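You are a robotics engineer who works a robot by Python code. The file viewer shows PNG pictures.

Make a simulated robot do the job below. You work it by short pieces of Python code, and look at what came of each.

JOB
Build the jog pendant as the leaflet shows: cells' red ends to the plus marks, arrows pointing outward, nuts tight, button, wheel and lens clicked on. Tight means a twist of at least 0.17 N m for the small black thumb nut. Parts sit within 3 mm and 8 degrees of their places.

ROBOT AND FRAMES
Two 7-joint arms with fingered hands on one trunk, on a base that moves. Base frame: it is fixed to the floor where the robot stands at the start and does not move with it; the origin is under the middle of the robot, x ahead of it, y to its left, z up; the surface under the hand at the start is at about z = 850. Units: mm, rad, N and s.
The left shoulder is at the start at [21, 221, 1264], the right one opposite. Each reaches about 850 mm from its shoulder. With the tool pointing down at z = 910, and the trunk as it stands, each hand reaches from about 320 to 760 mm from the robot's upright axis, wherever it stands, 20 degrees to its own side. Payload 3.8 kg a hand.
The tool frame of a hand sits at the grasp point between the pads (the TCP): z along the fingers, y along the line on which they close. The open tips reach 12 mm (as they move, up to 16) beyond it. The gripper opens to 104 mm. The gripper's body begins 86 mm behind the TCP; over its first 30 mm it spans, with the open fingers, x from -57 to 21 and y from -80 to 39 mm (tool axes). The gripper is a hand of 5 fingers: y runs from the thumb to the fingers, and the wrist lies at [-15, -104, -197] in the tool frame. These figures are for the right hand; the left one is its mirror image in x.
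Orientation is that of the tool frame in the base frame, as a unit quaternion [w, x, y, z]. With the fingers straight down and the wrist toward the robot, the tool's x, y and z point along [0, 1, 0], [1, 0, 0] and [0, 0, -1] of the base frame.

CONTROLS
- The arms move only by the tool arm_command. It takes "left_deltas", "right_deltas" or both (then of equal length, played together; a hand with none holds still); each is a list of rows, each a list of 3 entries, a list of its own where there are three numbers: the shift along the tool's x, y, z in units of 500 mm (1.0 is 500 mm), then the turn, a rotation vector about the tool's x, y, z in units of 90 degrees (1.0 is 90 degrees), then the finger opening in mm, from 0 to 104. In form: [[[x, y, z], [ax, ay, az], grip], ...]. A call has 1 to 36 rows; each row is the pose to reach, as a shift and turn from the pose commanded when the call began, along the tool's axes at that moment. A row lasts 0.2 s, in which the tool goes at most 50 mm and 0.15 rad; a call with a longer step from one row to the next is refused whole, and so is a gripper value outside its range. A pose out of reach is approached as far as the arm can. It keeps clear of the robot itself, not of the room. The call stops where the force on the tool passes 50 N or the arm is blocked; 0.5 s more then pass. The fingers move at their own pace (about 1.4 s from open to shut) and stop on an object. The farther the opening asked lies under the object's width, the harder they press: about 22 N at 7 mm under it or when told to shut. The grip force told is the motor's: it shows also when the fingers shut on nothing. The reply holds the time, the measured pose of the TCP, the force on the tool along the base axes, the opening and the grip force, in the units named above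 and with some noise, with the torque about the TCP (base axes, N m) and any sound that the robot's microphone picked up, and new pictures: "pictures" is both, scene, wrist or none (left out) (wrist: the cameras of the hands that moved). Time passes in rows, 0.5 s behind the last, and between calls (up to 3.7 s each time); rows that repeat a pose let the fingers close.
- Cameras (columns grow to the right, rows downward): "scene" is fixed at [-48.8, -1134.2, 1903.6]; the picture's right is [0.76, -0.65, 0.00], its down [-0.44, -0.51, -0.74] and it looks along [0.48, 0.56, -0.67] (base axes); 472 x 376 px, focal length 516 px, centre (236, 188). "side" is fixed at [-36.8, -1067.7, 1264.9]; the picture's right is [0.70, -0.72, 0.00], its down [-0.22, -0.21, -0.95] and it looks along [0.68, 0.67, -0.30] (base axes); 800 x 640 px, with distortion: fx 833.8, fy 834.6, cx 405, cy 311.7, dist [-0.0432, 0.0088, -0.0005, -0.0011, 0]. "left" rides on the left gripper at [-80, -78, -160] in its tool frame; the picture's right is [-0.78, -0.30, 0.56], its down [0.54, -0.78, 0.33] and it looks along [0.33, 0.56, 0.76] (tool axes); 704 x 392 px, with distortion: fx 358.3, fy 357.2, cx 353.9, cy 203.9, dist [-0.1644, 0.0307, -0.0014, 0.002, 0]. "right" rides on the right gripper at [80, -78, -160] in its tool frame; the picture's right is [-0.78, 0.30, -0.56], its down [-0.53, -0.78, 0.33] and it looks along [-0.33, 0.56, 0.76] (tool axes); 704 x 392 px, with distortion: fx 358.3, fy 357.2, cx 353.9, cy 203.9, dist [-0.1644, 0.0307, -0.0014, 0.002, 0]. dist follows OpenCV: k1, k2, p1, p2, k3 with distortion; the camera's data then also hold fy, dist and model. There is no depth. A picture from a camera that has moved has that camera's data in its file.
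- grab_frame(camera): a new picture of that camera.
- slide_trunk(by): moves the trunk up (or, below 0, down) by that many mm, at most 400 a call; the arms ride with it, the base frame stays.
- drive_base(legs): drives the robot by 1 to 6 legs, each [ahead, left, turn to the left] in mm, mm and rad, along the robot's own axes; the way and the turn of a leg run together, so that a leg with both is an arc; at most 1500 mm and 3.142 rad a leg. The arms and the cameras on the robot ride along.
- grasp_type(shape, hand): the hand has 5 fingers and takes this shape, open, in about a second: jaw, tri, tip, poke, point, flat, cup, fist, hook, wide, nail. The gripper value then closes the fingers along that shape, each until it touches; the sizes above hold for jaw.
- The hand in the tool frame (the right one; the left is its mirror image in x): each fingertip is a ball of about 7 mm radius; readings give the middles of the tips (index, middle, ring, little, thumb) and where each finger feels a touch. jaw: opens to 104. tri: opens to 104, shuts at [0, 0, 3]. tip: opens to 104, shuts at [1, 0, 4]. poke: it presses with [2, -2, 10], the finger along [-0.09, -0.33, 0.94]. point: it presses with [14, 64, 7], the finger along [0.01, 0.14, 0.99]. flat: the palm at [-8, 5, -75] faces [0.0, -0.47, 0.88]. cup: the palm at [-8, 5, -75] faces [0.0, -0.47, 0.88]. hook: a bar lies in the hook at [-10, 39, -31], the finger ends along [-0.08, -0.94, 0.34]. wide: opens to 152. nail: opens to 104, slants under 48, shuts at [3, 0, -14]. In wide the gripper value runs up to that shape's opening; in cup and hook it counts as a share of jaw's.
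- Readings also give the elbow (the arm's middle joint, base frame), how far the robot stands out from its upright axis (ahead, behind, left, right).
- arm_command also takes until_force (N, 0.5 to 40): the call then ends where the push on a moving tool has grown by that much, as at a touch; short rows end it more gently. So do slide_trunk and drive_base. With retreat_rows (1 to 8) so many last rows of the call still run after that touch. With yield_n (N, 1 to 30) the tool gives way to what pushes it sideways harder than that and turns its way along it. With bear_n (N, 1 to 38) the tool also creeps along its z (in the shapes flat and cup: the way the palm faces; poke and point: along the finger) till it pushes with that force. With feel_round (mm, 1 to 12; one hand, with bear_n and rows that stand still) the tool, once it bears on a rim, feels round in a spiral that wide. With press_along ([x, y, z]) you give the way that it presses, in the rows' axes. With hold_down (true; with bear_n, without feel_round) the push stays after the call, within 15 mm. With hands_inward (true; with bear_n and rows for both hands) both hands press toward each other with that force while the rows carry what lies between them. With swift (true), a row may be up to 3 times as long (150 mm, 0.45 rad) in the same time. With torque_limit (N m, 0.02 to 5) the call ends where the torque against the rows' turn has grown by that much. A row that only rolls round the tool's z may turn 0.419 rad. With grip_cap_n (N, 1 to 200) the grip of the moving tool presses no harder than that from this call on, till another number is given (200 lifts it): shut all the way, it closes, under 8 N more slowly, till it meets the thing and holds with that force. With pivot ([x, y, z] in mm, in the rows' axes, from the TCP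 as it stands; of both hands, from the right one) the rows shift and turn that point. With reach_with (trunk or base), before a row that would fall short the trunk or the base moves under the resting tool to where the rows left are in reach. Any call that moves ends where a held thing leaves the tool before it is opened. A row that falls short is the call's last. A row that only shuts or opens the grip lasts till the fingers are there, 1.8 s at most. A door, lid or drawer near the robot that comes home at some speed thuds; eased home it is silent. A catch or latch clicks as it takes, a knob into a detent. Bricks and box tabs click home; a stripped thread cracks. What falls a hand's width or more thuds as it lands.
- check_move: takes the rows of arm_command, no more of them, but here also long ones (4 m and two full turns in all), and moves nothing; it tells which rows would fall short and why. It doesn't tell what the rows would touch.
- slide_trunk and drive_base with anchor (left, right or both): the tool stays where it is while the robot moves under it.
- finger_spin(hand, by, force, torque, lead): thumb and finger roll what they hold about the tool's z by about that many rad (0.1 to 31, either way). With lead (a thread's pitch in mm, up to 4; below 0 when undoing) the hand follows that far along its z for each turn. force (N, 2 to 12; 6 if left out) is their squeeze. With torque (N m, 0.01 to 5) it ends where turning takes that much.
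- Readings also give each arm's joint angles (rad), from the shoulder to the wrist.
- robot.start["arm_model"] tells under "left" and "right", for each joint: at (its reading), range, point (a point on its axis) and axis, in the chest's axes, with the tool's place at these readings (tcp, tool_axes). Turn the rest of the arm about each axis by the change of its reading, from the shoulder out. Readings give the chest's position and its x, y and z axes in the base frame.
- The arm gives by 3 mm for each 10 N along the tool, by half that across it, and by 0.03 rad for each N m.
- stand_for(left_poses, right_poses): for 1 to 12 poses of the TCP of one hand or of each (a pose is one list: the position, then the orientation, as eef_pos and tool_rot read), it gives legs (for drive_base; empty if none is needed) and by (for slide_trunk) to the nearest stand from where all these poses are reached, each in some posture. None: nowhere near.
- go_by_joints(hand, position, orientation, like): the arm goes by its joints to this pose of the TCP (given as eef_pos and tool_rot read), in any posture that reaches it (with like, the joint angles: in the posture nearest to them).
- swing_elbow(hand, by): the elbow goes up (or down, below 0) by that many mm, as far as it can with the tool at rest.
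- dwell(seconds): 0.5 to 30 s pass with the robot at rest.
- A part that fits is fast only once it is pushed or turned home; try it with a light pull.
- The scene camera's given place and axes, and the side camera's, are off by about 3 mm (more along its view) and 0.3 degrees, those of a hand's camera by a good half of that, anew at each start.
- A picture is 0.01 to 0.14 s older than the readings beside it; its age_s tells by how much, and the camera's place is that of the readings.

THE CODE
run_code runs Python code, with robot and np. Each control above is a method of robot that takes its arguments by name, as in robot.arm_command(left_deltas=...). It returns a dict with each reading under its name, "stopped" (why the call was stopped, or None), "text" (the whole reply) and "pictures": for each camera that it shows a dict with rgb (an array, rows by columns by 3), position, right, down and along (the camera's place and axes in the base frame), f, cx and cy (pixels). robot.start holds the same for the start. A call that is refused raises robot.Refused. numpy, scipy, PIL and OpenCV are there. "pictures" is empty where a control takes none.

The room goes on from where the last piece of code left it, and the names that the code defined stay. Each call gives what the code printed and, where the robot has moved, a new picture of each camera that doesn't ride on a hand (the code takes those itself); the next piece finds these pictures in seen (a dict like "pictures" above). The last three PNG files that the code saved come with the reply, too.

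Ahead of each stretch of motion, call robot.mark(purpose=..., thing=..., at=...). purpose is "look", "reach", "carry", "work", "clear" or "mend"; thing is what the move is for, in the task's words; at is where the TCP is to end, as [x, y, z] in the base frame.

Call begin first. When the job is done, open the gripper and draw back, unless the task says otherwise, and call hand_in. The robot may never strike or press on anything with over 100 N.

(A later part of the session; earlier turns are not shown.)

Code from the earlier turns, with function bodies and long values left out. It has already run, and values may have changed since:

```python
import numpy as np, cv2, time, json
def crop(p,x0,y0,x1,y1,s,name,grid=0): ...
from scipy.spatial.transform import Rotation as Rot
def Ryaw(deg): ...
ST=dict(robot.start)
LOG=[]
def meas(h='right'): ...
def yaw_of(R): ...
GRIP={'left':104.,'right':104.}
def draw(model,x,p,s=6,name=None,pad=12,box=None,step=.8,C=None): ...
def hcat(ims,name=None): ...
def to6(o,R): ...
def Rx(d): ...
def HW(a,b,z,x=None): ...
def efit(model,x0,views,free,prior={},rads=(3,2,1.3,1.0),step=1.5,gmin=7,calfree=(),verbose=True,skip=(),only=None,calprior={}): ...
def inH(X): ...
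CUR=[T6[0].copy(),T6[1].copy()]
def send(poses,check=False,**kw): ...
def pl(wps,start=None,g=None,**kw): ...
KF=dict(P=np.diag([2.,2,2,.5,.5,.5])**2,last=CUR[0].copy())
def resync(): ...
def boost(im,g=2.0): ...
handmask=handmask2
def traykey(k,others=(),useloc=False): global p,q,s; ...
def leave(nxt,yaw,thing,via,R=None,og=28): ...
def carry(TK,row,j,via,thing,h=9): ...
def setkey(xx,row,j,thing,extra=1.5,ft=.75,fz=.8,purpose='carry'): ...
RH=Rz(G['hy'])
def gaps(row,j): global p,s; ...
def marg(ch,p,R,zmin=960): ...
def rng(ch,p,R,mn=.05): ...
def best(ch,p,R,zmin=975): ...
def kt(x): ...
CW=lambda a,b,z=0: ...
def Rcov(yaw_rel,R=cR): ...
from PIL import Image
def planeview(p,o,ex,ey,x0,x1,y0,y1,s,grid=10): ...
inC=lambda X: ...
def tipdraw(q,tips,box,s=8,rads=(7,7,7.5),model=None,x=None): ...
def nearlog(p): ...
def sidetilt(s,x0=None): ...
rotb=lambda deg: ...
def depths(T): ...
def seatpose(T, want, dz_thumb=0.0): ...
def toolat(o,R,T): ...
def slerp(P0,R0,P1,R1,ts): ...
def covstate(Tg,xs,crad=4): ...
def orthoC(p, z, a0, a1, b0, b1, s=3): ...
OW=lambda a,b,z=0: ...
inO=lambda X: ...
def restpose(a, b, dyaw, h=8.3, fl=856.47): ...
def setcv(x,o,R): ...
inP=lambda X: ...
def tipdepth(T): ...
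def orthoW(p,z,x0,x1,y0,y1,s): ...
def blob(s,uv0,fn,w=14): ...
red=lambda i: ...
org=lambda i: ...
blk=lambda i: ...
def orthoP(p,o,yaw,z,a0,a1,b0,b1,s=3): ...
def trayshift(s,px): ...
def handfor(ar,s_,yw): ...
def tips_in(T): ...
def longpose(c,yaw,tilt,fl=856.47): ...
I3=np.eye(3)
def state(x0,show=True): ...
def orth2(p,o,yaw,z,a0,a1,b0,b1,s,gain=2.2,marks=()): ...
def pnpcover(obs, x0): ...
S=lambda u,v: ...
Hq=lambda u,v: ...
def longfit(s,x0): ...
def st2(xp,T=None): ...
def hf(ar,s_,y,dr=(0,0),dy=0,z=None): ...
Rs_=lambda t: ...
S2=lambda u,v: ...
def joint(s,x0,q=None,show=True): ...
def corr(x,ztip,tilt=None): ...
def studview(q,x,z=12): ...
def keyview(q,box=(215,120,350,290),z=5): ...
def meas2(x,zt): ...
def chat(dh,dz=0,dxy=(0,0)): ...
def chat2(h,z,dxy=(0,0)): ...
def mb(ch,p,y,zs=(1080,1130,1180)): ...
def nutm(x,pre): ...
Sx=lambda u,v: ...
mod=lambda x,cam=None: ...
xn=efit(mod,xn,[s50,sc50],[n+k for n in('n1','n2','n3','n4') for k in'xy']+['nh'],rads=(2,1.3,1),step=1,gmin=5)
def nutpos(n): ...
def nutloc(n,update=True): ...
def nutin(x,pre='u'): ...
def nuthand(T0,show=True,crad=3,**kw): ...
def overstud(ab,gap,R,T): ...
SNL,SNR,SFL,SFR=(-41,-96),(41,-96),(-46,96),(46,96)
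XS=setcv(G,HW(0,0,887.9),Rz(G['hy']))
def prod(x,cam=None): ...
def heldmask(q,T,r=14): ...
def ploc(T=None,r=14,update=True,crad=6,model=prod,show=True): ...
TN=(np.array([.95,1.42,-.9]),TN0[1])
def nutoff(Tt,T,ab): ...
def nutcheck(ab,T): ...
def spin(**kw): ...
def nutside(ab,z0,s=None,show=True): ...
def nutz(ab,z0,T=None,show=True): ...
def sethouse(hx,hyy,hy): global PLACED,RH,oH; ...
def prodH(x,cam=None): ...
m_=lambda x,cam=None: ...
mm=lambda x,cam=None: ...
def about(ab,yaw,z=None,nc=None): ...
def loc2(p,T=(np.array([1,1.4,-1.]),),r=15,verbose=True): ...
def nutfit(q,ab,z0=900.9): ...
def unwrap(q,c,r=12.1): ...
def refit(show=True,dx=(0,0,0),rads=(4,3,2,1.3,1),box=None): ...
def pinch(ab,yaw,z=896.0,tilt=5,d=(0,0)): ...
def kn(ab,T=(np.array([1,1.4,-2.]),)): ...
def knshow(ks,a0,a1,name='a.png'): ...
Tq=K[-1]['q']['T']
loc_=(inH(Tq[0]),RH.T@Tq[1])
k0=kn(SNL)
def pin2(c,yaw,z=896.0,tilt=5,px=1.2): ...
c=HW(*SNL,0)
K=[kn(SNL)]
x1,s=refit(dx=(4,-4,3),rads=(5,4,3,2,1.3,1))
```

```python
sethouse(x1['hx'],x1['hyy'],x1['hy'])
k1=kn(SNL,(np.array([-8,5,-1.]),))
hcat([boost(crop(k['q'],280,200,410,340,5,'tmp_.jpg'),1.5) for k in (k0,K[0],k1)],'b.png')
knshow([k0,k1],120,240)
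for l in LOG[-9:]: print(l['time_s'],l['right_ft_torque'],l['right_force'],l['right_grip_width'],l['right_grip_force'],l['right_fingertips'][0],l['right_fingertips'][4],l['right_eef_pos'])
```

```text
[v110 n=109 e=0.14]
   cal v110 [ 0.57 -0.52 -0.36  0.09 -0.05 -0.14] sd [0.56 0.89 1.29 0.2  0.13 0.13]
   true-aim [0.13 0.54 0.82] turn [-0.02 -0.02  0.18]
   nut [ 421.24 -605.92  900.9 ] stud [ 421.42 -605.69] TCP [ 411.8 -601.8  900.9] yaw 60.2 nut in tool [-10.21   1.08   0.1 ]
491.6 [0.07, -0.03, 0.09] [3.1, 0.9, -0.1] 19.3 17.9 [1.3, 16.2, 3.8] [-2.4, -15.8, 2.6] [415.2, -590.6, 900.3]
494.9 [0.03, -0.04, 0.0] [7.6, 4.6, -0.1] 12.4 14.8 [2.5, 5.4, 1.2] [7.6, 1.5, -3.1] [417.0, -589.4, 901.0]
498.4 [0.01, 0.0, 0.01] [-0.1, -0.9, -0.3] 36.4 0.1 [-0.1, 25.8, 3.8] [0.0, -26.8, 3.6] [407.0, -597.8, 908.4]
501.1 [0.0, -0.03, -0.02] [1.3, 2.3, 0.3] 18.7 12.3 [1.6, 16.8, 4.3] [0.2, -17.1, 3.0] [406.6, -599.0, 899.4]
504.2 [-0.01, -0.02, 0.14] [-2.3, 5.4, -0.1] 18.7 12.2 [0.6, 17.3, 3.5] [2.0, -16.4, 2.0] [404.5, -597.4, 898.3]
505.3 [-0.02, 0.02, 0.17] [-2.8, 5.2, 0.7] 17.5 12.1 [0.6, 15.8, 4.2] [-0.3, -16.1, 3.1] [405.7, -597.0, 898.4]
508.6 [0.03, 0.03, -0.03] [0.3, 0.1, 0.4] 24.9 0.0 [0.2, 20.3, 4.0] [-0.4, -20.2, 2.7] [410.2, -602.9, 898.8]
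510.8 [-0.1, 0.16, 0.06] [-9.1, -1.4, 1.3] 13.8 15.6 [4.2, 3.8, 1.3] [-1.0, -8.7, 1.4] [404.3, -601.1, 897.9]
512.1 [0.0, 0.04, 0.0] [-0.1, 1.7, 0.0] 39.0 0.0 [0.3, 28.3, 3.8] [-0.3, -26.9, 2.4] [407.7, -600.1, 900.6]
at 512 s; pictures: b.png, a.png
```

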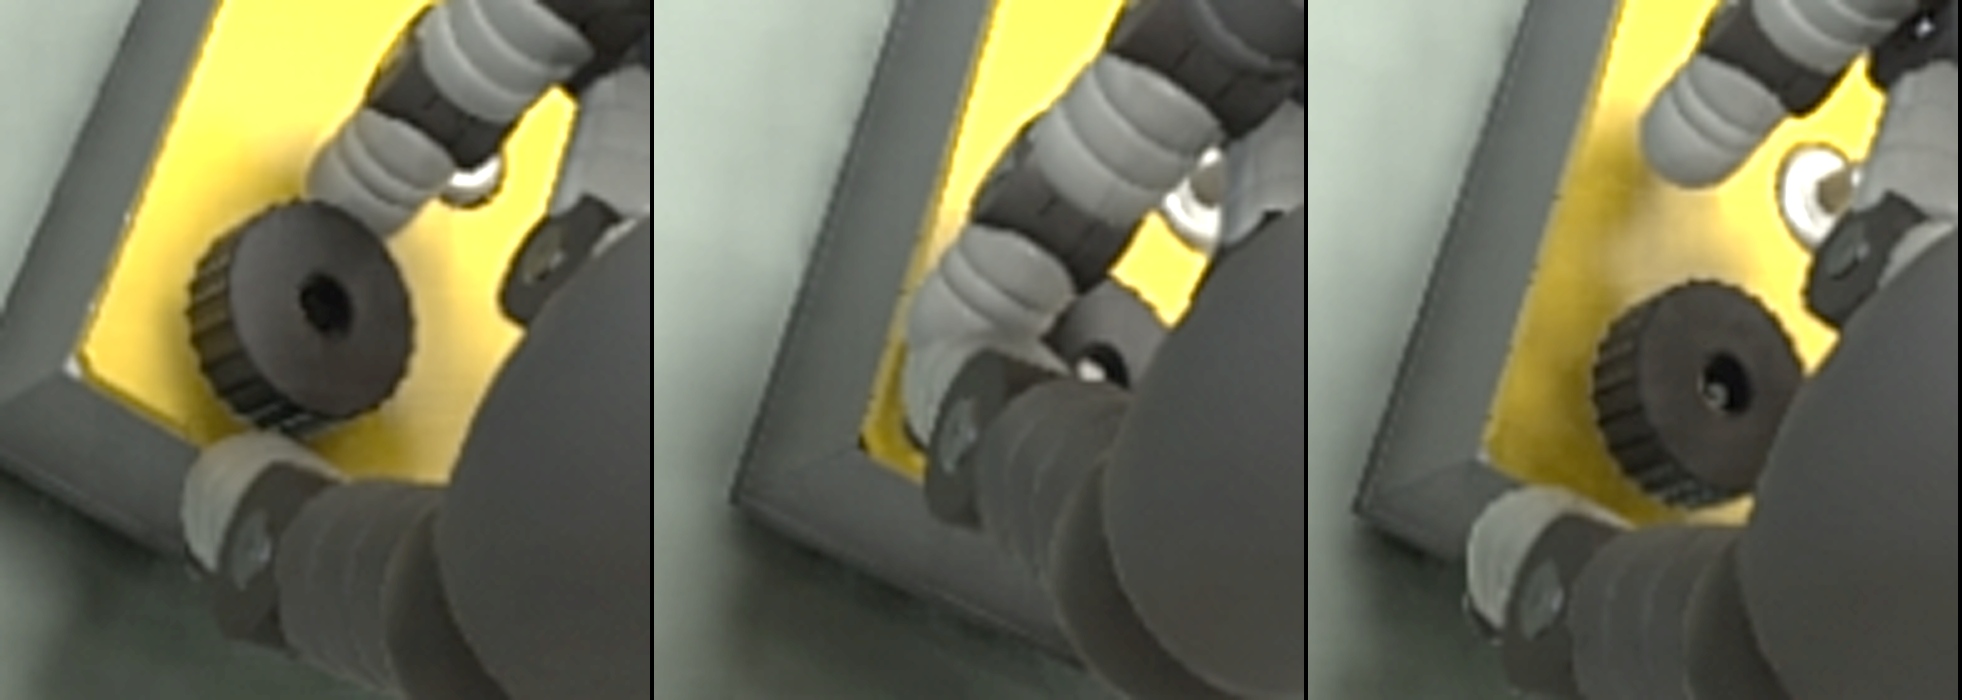

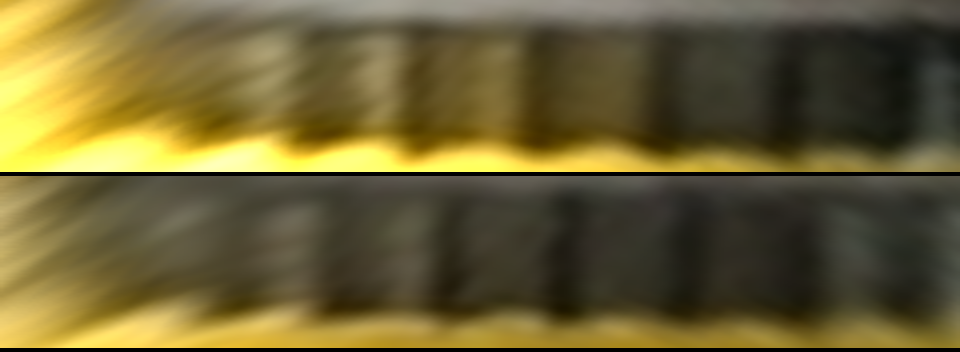

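```python
CUR[0]=k1['q']['T'][0].copy(); KF['last']=CUR[0].copy()
c=(HW(*SNL,0)+k1['c'])/2
pe,Re=pin2(c,55,z=896.9,tilt=3,px=1.8)
robot.mark(purpose='reach',thing='thumb nut',at=pe.round(1).tolist())
r=send(pl([((CUR[0]+pe)/2+[0,0,.8],pin2(c,57,tilt=4)[1],36),(pe,Re,28)],v=5,rnd=2))
k2=kn(SNL)
Image.fromarray(boost(crop(k2['q'],280,200,410,340,6,'tmp_.jpg'),1.5)).save('b.png')
```

```text
t 513.4 stopped: None | pos [418.5, -606.1, 899.1] F [-0.2, 0.0, 0.5] T [-0.04, -0.03, -0.02] w 30.0 gf 3.5 | q [1.765, 1.951, -1.943, 1.611, 2.243, -1.134, -1.471] elbow [69.6, -599.5, 1182.0]
   > right joints allow a turn about the tool's z of: [0.873, -2.094]
   aim [ 421.98 -608.01  899.53] cam-aim [-2.87  2.31 -1.33] eef-aim [-3.48  1.91 -0.43] turn [-0.01  0.05 -0.04] 4 rows; tips [1.9, 22.0, 4.6] [0.4, -21.3, 2.9]
 [v111 n=142 e=0.15]
   cal v111 [-0.52 -0.12  1.29 -0.18 -0.07  0.11] sd [0.47 0.87 0.77 0.18 0.1  0.09]
   true-aim [ 0.08  0.08 -1.5 ] turn [-0.08  0.13 -0.16]
   nut [ 421.27 -605.8   900.9 ] stud [ 421.42 -605.69] TCP [ 422.1 -607.9  898. ] yaw 54.8 nut in tool [ 1.88  1.43 -2.8 ]
at 513 s; pictures: scene, side, b.png
```

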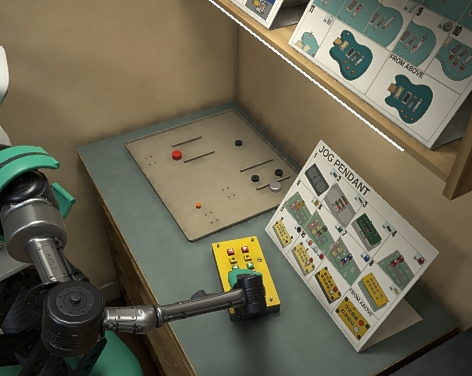

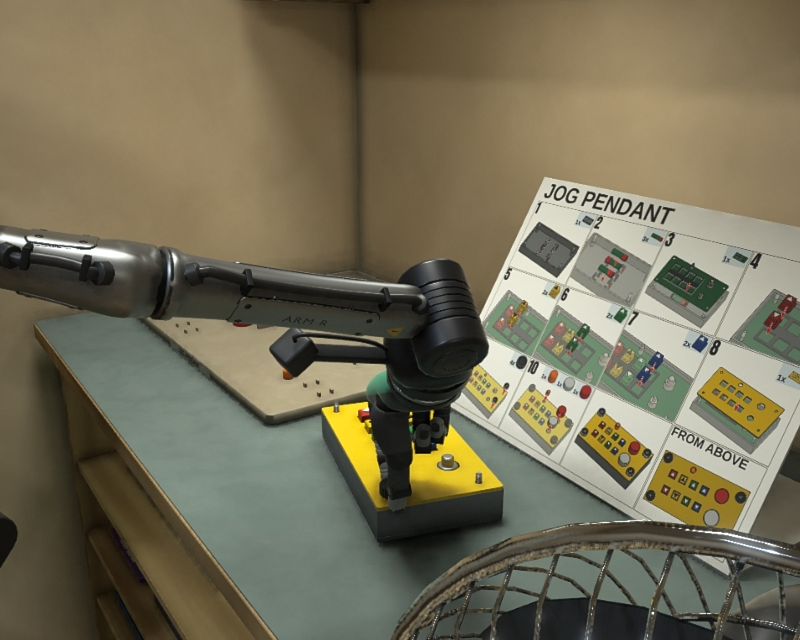

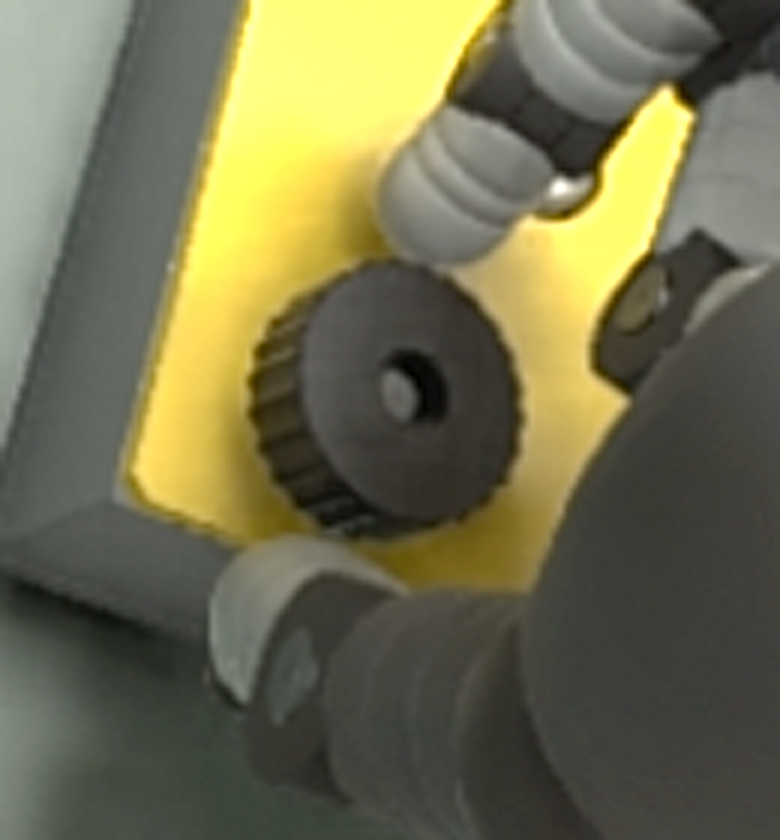

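```python
robot.mark(purpose='work',thing='thumb nut',at=CUR[0].round(1).tolist())
r=spin(by=1.4,force=12)
k3=kn(SNL); knshow([k2,k3],120,240)
Image.fromarray(boost(crop(k3['q'],280,200,410,340,6,'tmp_.jpg'),1.5)).save('b.png')
x1,s=refit(show=False)
```

```text
t 520.6 stopped: it turns too hard, or the strokes slip, at about 0.27 N m | pos [418.5, -606.5, 899.4] F [-0.1, 0.1, -0.9] T [-0.01, 0.0, -0.01] w 31.3 gf 0.1 | q [1.765, 1.951, -1.941, 1.609, 2.244, -1.136, -1.473] elbow [69.6, -599.5, 1182.0]
   > right_mean force: [-0.35, 0.28, 0.07]
   > fingers rolled: 0.82
   > strokes: 2
   > stopped: it turns too hard, or the strokes slip, at about 0.27 N m
   moved [ 0.  -0.4  0.3] [0.5, 23.5, 4.0] [0.2, -22.4, 2.8]
   turn [-0.02  0.   -0.01]
 [v112 n=140 e=0.12]
   cal v112 [ 1.55  1.27  0.95 -0.01 -0.24 -0.38] sd [0.48 0.85 0.78 0.18 0.11 0.09]
   true-aim [ 1.35 -1.18 -0.61] turn [-0.24  0.11  0.36]
   nut [ 421.41 -605.61  900.9 ] stud [ 421.42 -605.69] TCP [ 423.3 -609.2  898.9] yaw 55.4 nut in tool [ 3.61  1.96 -1.89]
hx=501.38(0.14) hyy=-539.67(0.14) hy=-28.25(0.05) [side n=188 e=0.16]
   shift -0.97 0.09 -0.54
at 521 s; pictures: scene, side, a.png, b.png
```

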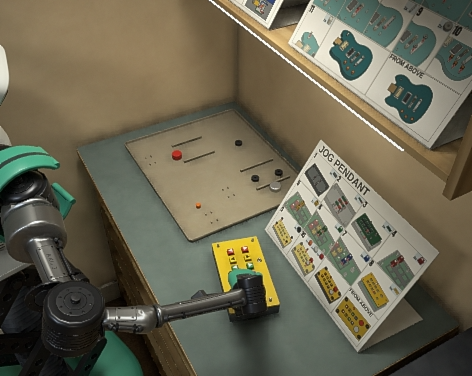

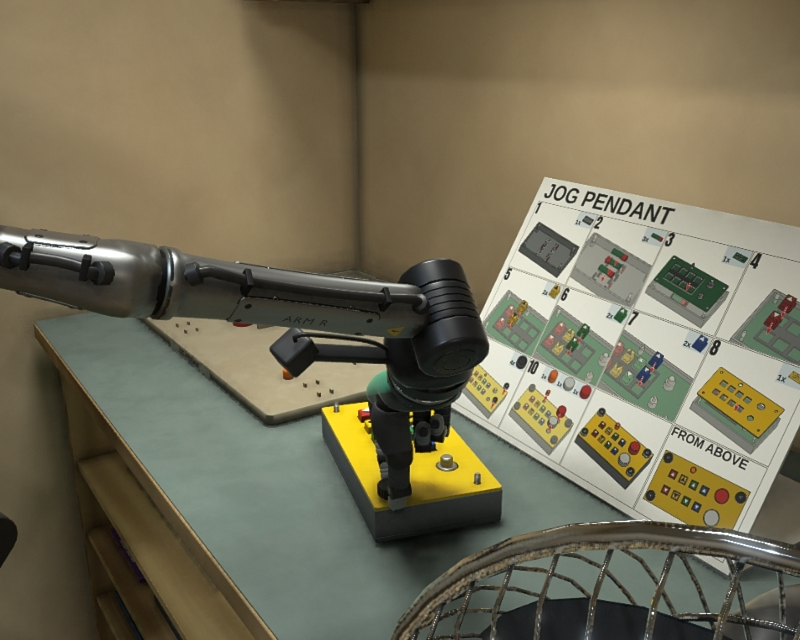

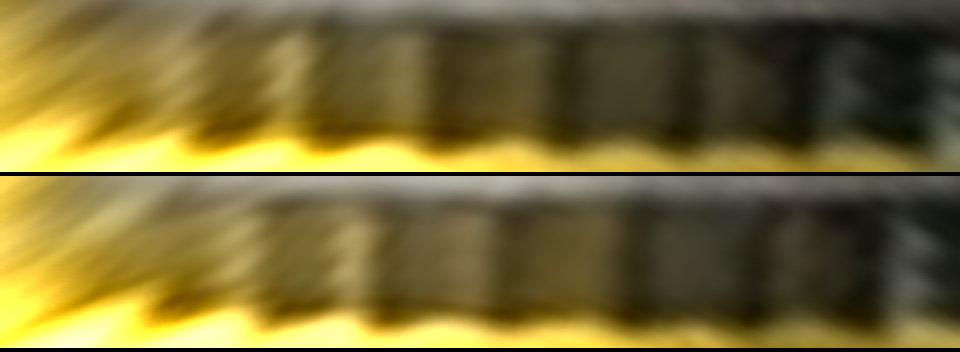

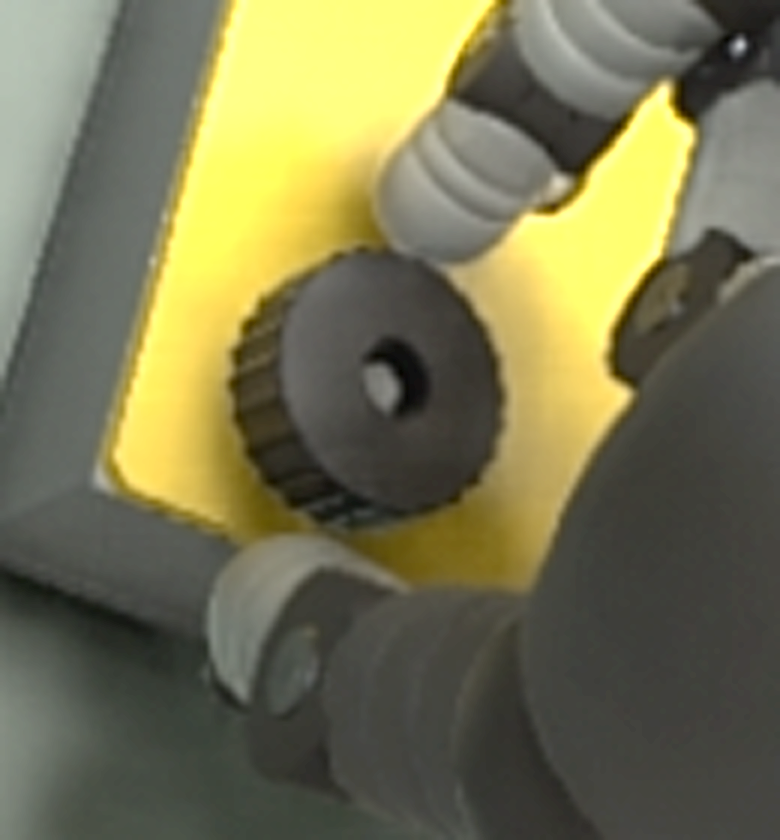

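```python
loc_=inH(k3['q']['T'][0]); sethouse(x1['hx'],x1['hyy'],x1['hy']); CUR[0]=HW(*loc_); KF['last']=CUR[0].copy(); GRIP['right']=31; print(CUR[0])
NG=np.array([1.6,1.0,-.7])
R=Ryaw(18); hv=nutpos('n2')-R@NG+[0,0,24]
robot.mark(purpose='reach',thing='thumb nut',at=(hv-[0,0,24]).round(1).tolist())
ps=pl([(CUR[0]+[0,0,30],CUR[1],38),([490,-520,955],42,38),([580,-400,955],28,38),([700,-305,940],20,38),(hv+[-8,-3,22],R,38),(hv,R,38)],v=42,rnd=12)
r=send(ps,check=True); resync()
q,mod1=nutloc('n2'); Image.fromarray(draw(mod1,xn,q,4,box=(230,170,450,370))).save('a.png')
```

```text
[ 421.7  -608.36  898.92]
t 524.1 stopped: None | pos [775.8, -278.9, 893.7] F [0.7, 0.4, 0.6] T [0.03, 0.0, -0.01] w 37.3 gf 0.0 | q [1.539, 0.649, -1.709, 1.059, 1.436, -0.71, 0.255] elbow [386.9, -450.4, 1165.8]
   > right joints allow a turn about the tool's z of: [1.396, -0.698]
   aim [ 779.28 -280.89  893.1 ] cam-aim [-2.36  0.64  0.43] eef-aim [-3.48  1.99  0.6 ] turn [0.04 0.19 0.11] 15 rows; tips [0.5, 25.3, 4.3] [-0.9, -26.6, 2.7]
 [v113 n=98 e=0.22]
   cal v113 [ 0.87  1.79  0.68 -0.02  0.02 -0.01] sd [0.57 0.58 0.84 0.15 0.15 0.15]
   true-aim [-0.14 -2.1  -0.59] turn [-0.03 -0.01 -0.01]
at 524 s; pictures: scene, side, a.png
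```

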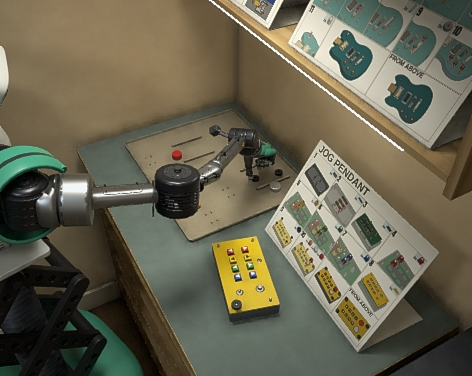

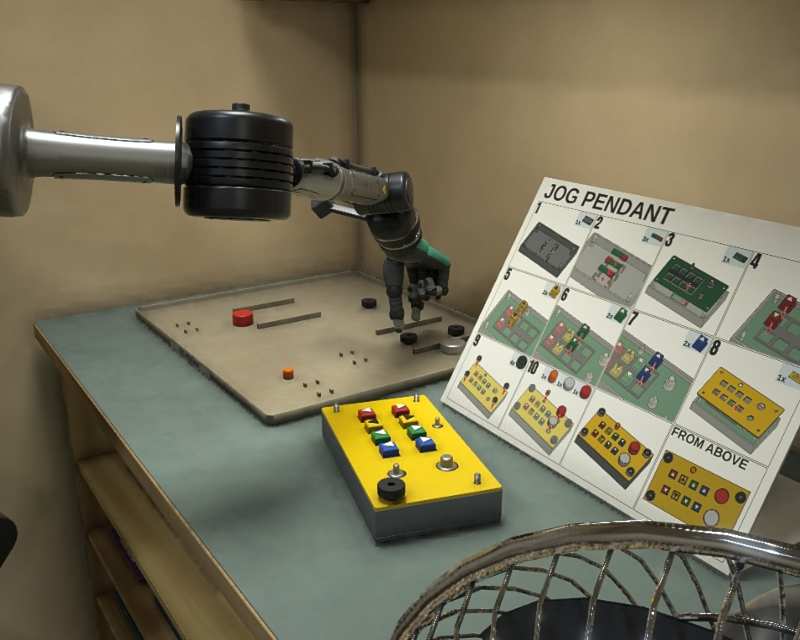

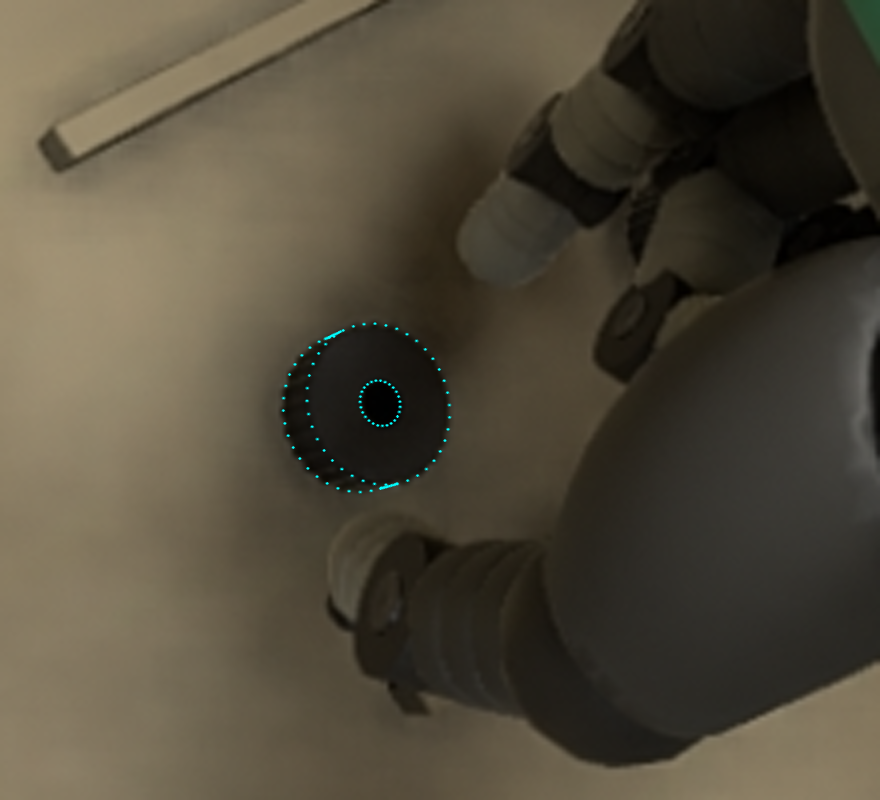

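```python
x1,s=refit(show=False,rads=(2,1.3,1)); sethouse(x1['hx'],x1['hyy'],x1['hy'])
gp=nutpos('n2')-R@NG
ps=pl([(gp+[0,0,12],R,38),(gp,R,34)],v=9,rnd=4)+[(gp,R,34)]+[(gp,R,10)]*2
r=send(ps,grip_cap_n=10)
TN2=nuthand(TN)
```

```text
hx=501.57(0.10) hyy=-539.57(0.10) hy=-28.23(0.04) [side n=379 e=0.23]
   shift 0.18 0.11 0.01
t 526.6 stopped: None | pos [777.2, -278.0, 869.3] F [-0.3, -0.3, 0.0] T [-0.01, 0.0, 0.0] w 21.7 gf 10.4 | q [1.494, 0.621, -1.703, 1.011, 1.428, -0.674, 0.243] elbow [387.6, -441.6, 1153.3]
   > right_mean force: [-0.21, -0.24, -0.04]
   > right_touch: [[0.4, 12.0, 3.7], -, -, -, [-0.8, -12.2, 2.5]]
   > right joints allow a turn about the tool's z of: [1.396, -0.524]
   aim [ 779.28 -280.89  869.1 ] cam-aim [-0.41  0.61  0.47] eef-aim [-2.08  2.89  0.2 ] turn [-0.01  0.14  0.12] 7 rows; tips [0.9, 16.8, 4.4] [-0.2, -16.9, 2.7]
ux=779.55(0.38) uy=-279.92(0.19) uz=870.16(0.58) urx=-0.86(1.10) ury=0.73(1.43) [cur n=61 e=0.31]
   nut in tool [ 0.84  0.56 -1.06] axis [ 0.01  0.01 -1.  ] tilt 1.1
at 527 s; pictures: scene, side, a.png
```

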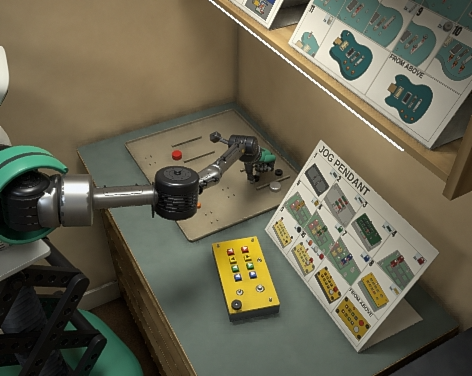

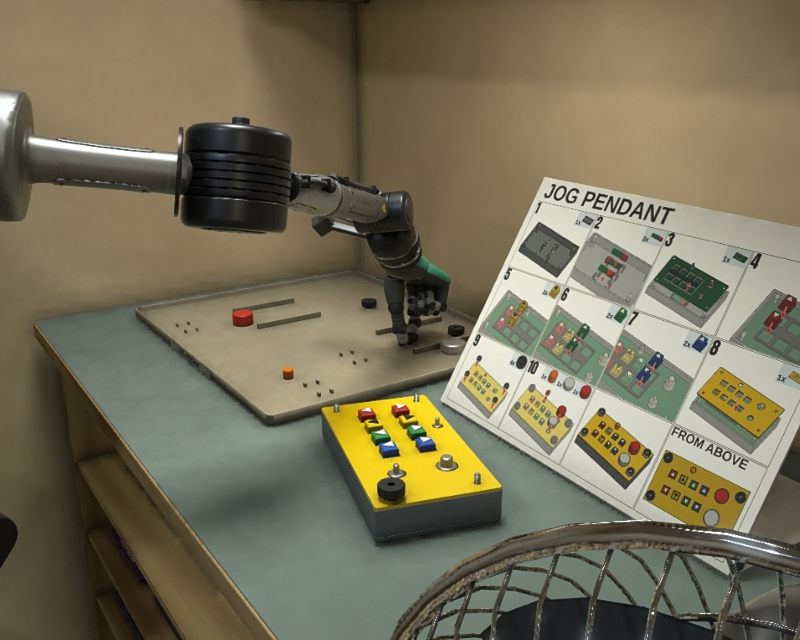

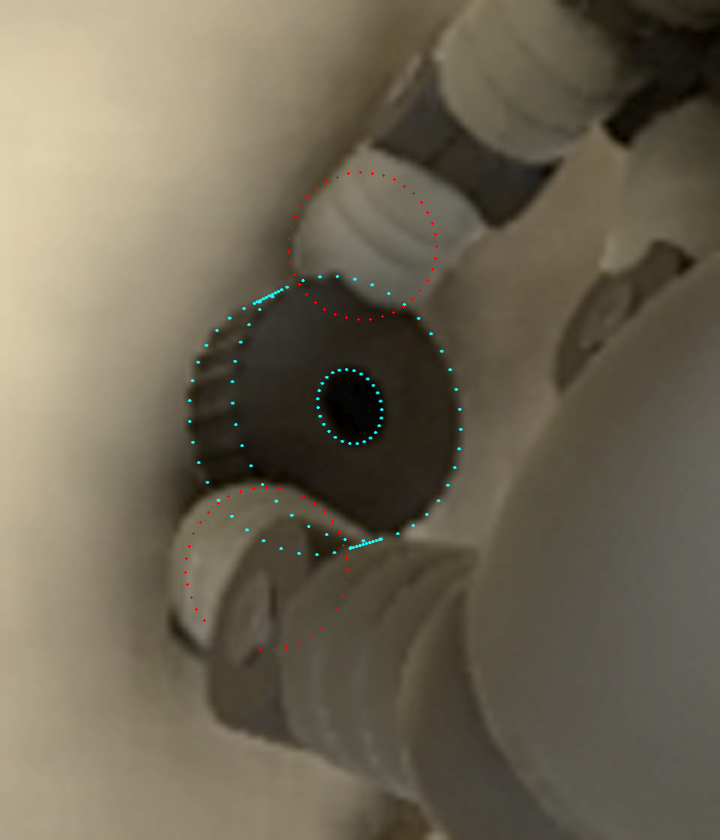

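```python
TN2=(TN2[0],TN[1]); R=Ryaw(33); hv=overstud(SNR,8,R,TN2); print(hv)
robot.mark(purpose='carry',thing='thumb nut',at=overstud(SNR,-5.8,R,TN2).round(1).tolist())
ps=pl([(CUR[0]+[-3,-1,40],18,10),([690,-315,940],20,10),([575,-425,945],26,10),([510,-570,940],32,10),(hv+[1,6,14],R,10),(hv,R,10)],v=40,rnd=12)
r=send(ps,check=True); resync()
TN2,d=nutcheck(SNR,TN2)
```

```text
[ 492.27 -644.55  917.74]
t 530.1 stopped: None | pos [491.0, -641.2, 919.0] F [0.0, -0.1, -1.1] T [0.01, 0.03, 0.0] w 21.7 gf 10.0 | q [1.676, 1.808, -1.82, 1.499, 2.154, -0.942, -1.059] elbow [106.5, -606.3, 1191.1]
   > right_touch: [[0.4, 12.5, 4.2], -, -, -, [-1.0, -11.6, 2.7]]
   > right joints allow a turn about the tool's z of: [3.665, -2.094]
   aim [ 492.27 -644.55  917.74] cam-aim [-0.5   3.47  1.49] eef-aim [-1.27  3.35  1.26] turn [-0.08 -0.1  -0.17] 15 rows; tips [0.9, 16.8, 4.4] [-0.2, -16.9, 2.7]
   nut in tool [ 0.37  1.02 -1.11] axis [ 0.02  0.03 -1.  ] tilt 2.0
 [v114 n=257 e=0.22]
   cal v114 [ 0.61 -0.83  1.76 -0.09  0.06 -0.02] sd [0.55 0.3  0.17 0.07 0.13 0.06]
   true-aim [ 1.84  0.1  -0.68] turn [-0.09 -0.01 -0.05]
   nut bottom - stud tip [1.99 1.12 7.96]
at 530 s; pictures: scene, side, a.png
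```

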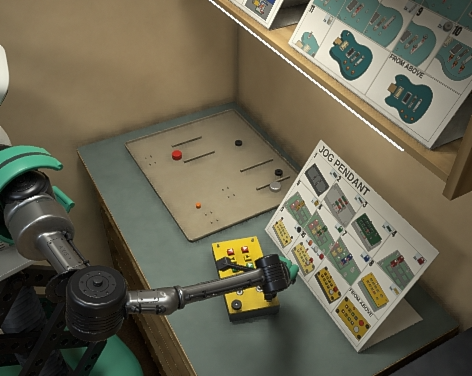

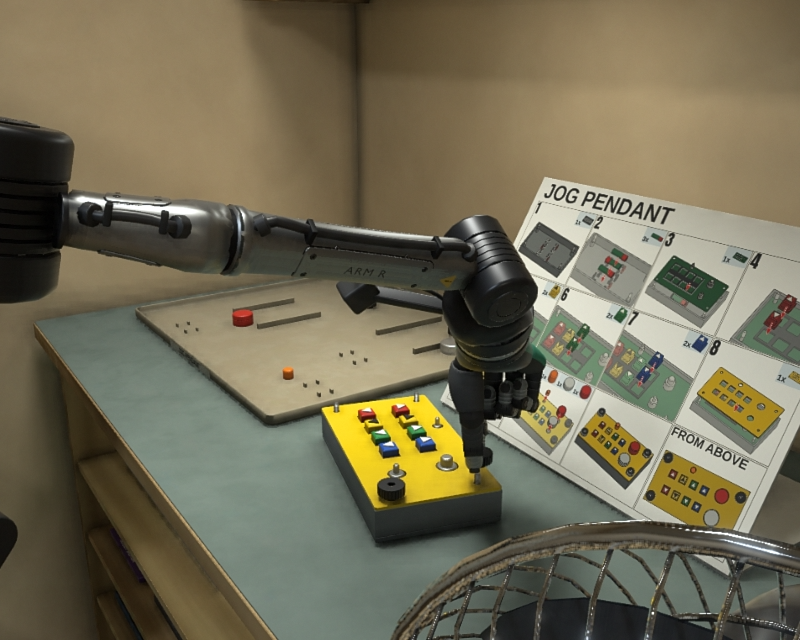

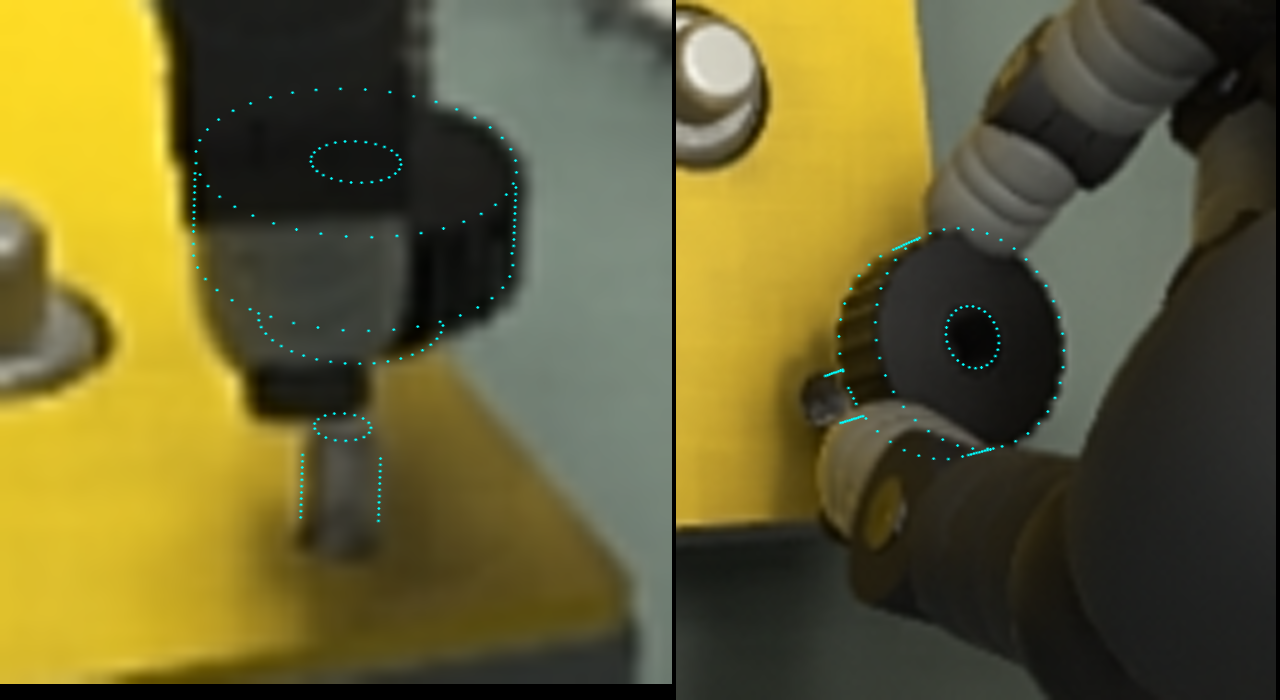

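```python
ps=[(overstud(SNR,g,R,TN2),R,10) for g in (6,4,2.5,1,-.5,-2,-3.5,-5,-6.2)]
r=send(ps,until_force=2.5)
TN2,d=nutcheck(SNR,TN2)
```

```text
t 532.1 stopped: None | pos [488.5, -641.5, 904.9] F [0.4, 1.5, 0.6] T [0.01, 0.0, 0.01] w 21.6 gf 9.9 | q [1.665, 1.803, -1.852, 1.491, 2.18, -0.909, -1.091] elbow [108.1, -604.2, 1190.5]
   > right_touch: [[-0.5, 12.5, 4.1], -, -, -, [-1.2, -11.7, 2.8]]
   > right joints allow a turn about the tool's z of: [3.665, -2.094]
   aim [ 491.62 -644.4   903.49] cam-aim [-2.6   1.99  2.02] eef-aim [-3.12  2.9   1.41] turn [ 0.01 -0.01 -0.15] 9 rows; tips [0.9, 16.8, 4.4] [1.1, -17.1, 2.7]
   nut in tool [ 0.34  1.24 -1.23] axis [ 0.    0.03 -1.  ] tilt 1.7
 [v115 n=228 e=0.23]
   cal v115 [-0.95 -0.85 -0.46 -0.19  0.21  0.  ] sd [0.58 0.29 0.17 0.07 0.15 0.08]
   true-aim [-0.46  0.31  0.36] turn [-0.2  -0.09 -0.17]
   nut bottom - stud tip [-0.24  0.36 -5.73]
at 532 s; pictures: scene, side, a.png
```

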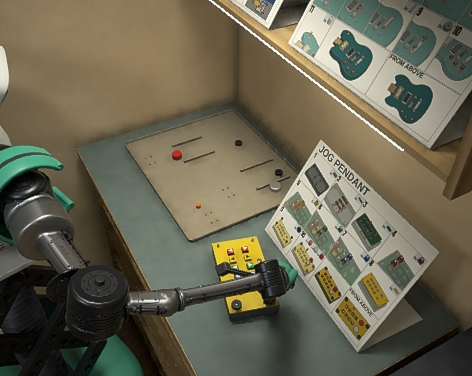

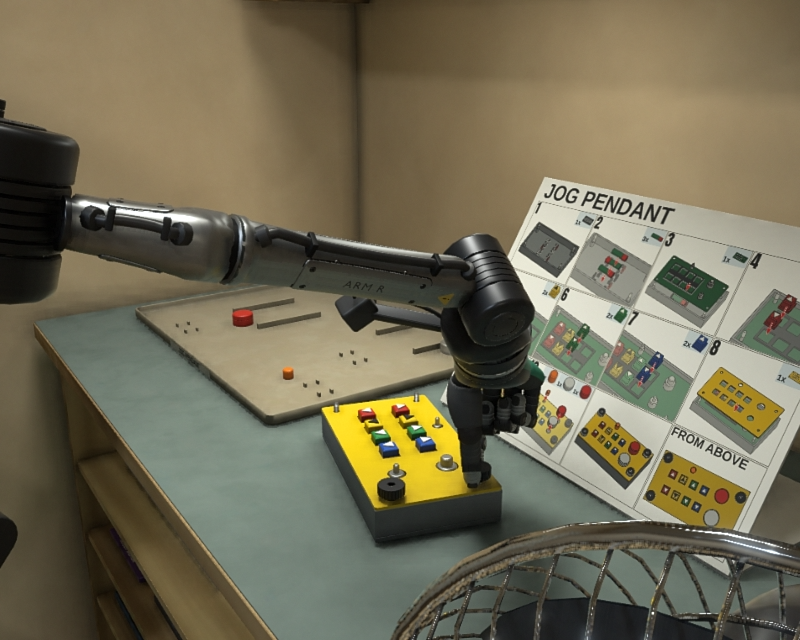

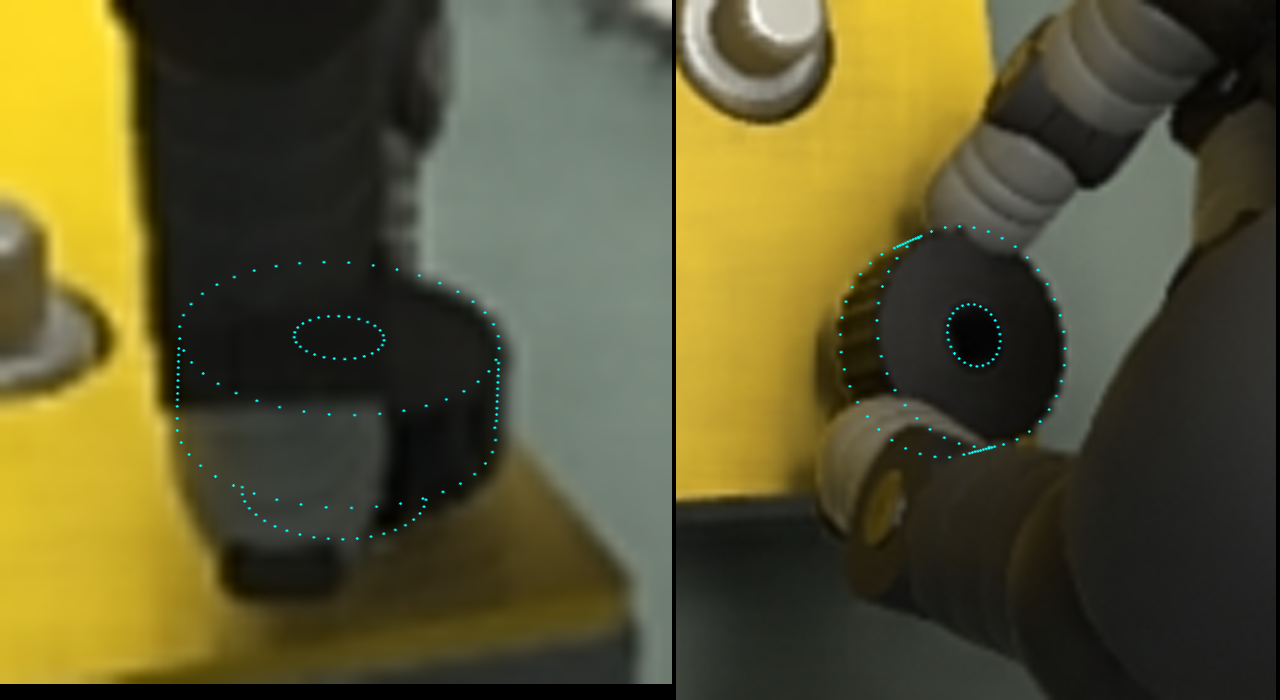

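```python
robot.mark(purpose='work',thing='thumb nut',at=(CUR[0]-[0,0,4]).round(1).tolist())
r=spin(by=21,force=6,torque=.1,lead=1.25)
GRIP['right']=r['right_grip_width']; CUR[0]=CUR[0]-[0,0,r['fingers rolled']/6.283*1.25]
z,q=nutz(SNR,901.5)
x1,s=refit(show=False,rads=(2,1.3,1))
```

```text
t 628.3 stopped: it turns too hard, or the strokes slip, at about 0.06 N m | pos [482.5, -636.3, 900.6] F [2.9, -4.5, 1.6] T [0.0, -0.01, -0.13] w 39.3 gf 0.1 | q [1.555, 1.702, -1.784, 1.34, 2.354, -1.119, -1.51] elbow [137.3, -608.0, 1192.9]
   > right_touch: [[3.2, 31.8, 6.3], -, -, -, -]
   > fingers rolled: 20.717
   > strokes: 27
   > stopped: it turns too hard, or the strokes slip, at about 0.06 N m
   moved [-6.   5.2 -4.3] [-1.3, 27.2, 3.6] [-0.2, -27.7, 3.3]
   turn [ 0.08 -1.09 20.59]
 [v116 n=49 e=0.41]
   cal v116 [-3.06  2.47  0.11 -0.13 -0.19 -0.11] sd [0.96 0.57 0.52 0.13 0.26 0.16]
   true-aim [-3.47 -0.75 -2.99] turn [-0.09  0.22  0.07]
uz=900.94(0.33) ux=492.26(0.15) uy=-643.56(0.12) [v116 n=50 e=0.45]
   nut top 900.94; in tool [-1.42  4.51 -4.22] TCP [ 487.7 -644.8  896.7]
hx=501.85(0.11) hyy=-541.52(0.11) hy=-26.25(0.05) [side n=274 e=0.20]
   shift 0.28 -1.95 1.99
at 628 s; pictures: scene, side, a.png
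```

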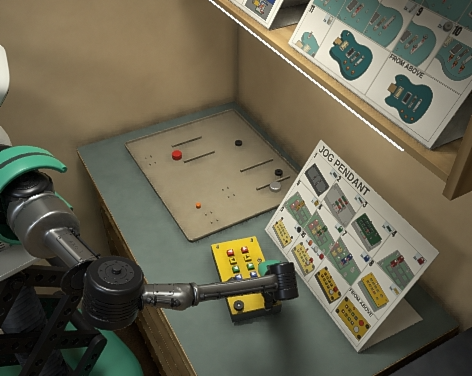

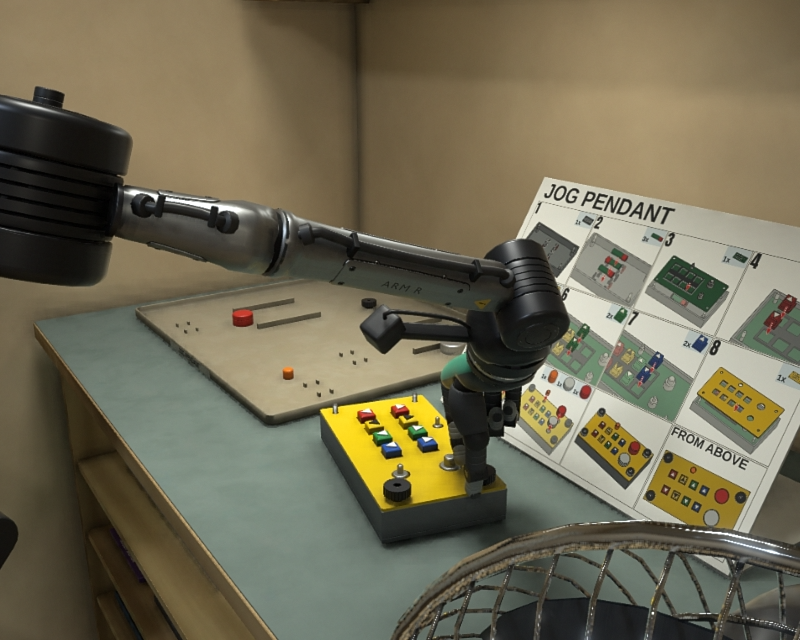

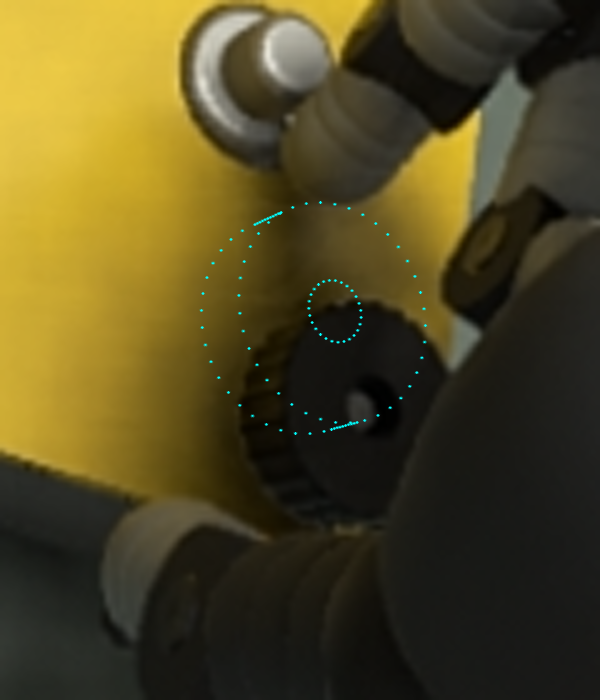

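```python
sethouse(x1['hx'],x1['hyy'],x1['hy'])
p_,R_=meas(); CUR[0]=(p_+np.array(ST['right_eef_pos']))/2+[3,-2,0]; CUR[1]=R_; KF['last']=CUR[0].copy(); GRIP['right']=39
k=kn(SNR,(np.array([-8,-5,-1.]),))
q=k['q']; q2=dict(q); q2['mask']=handmask(q,q['T'][:2],ST['right_fingertips'])
xu=dict(xn,**{'u'+kk:float(v) for kk,v in to6(HW(*SNR,901),I3).items()}); m_=lambda x,cam=None:nutin(x)
xu=efit(m_,xu,[q2],['uz','ux','uy'],prior={'ux':.15,'uy':.15},rads=(3,2,1.2),step=1,gmin=4)
mm=lambda x,cam=None:nutin(x)+prod(XS)
Image.fromarray(draw(mm,xu,q,3,box=(150,30,460,380))).save('a.png')
Image.fromarray(boost(draw(mm,xu,s,14,box=(435,440,515,515)),1.6)).save('c.png')
print(np.degrees(Rot.from_matrix(q['T'][1]@Ryaw(yaw_of(q['T'][1])).T).as_rotvec()))
```

```text
[v117 n=251 e=0.17]
   cal v117 [-0.33 -1.07  0.28 -0.19  0.18 -0.1 ] sd [0.43 0.25 0.22 0.06 0.1  0.06]
   true-aim [0.4  0.36 0.22] turn [-0.22 -0.16 -0.09]
   nut [ 495.98 -645.6   900.9 ] stud [ 496.17 -645.75] TCP [ 486.7 -637.7  901.1] yaw 53.5 nut in tool [-12.11  -0.82   0.42]
uz=900.73(0.25) ux=496.14(0.15) uy=-645.65(0.08) [v117 n=70 e=0.34]
[ 0.04 -1.2  -0.01]
at 628 s; pictures: a.png, c.png
```

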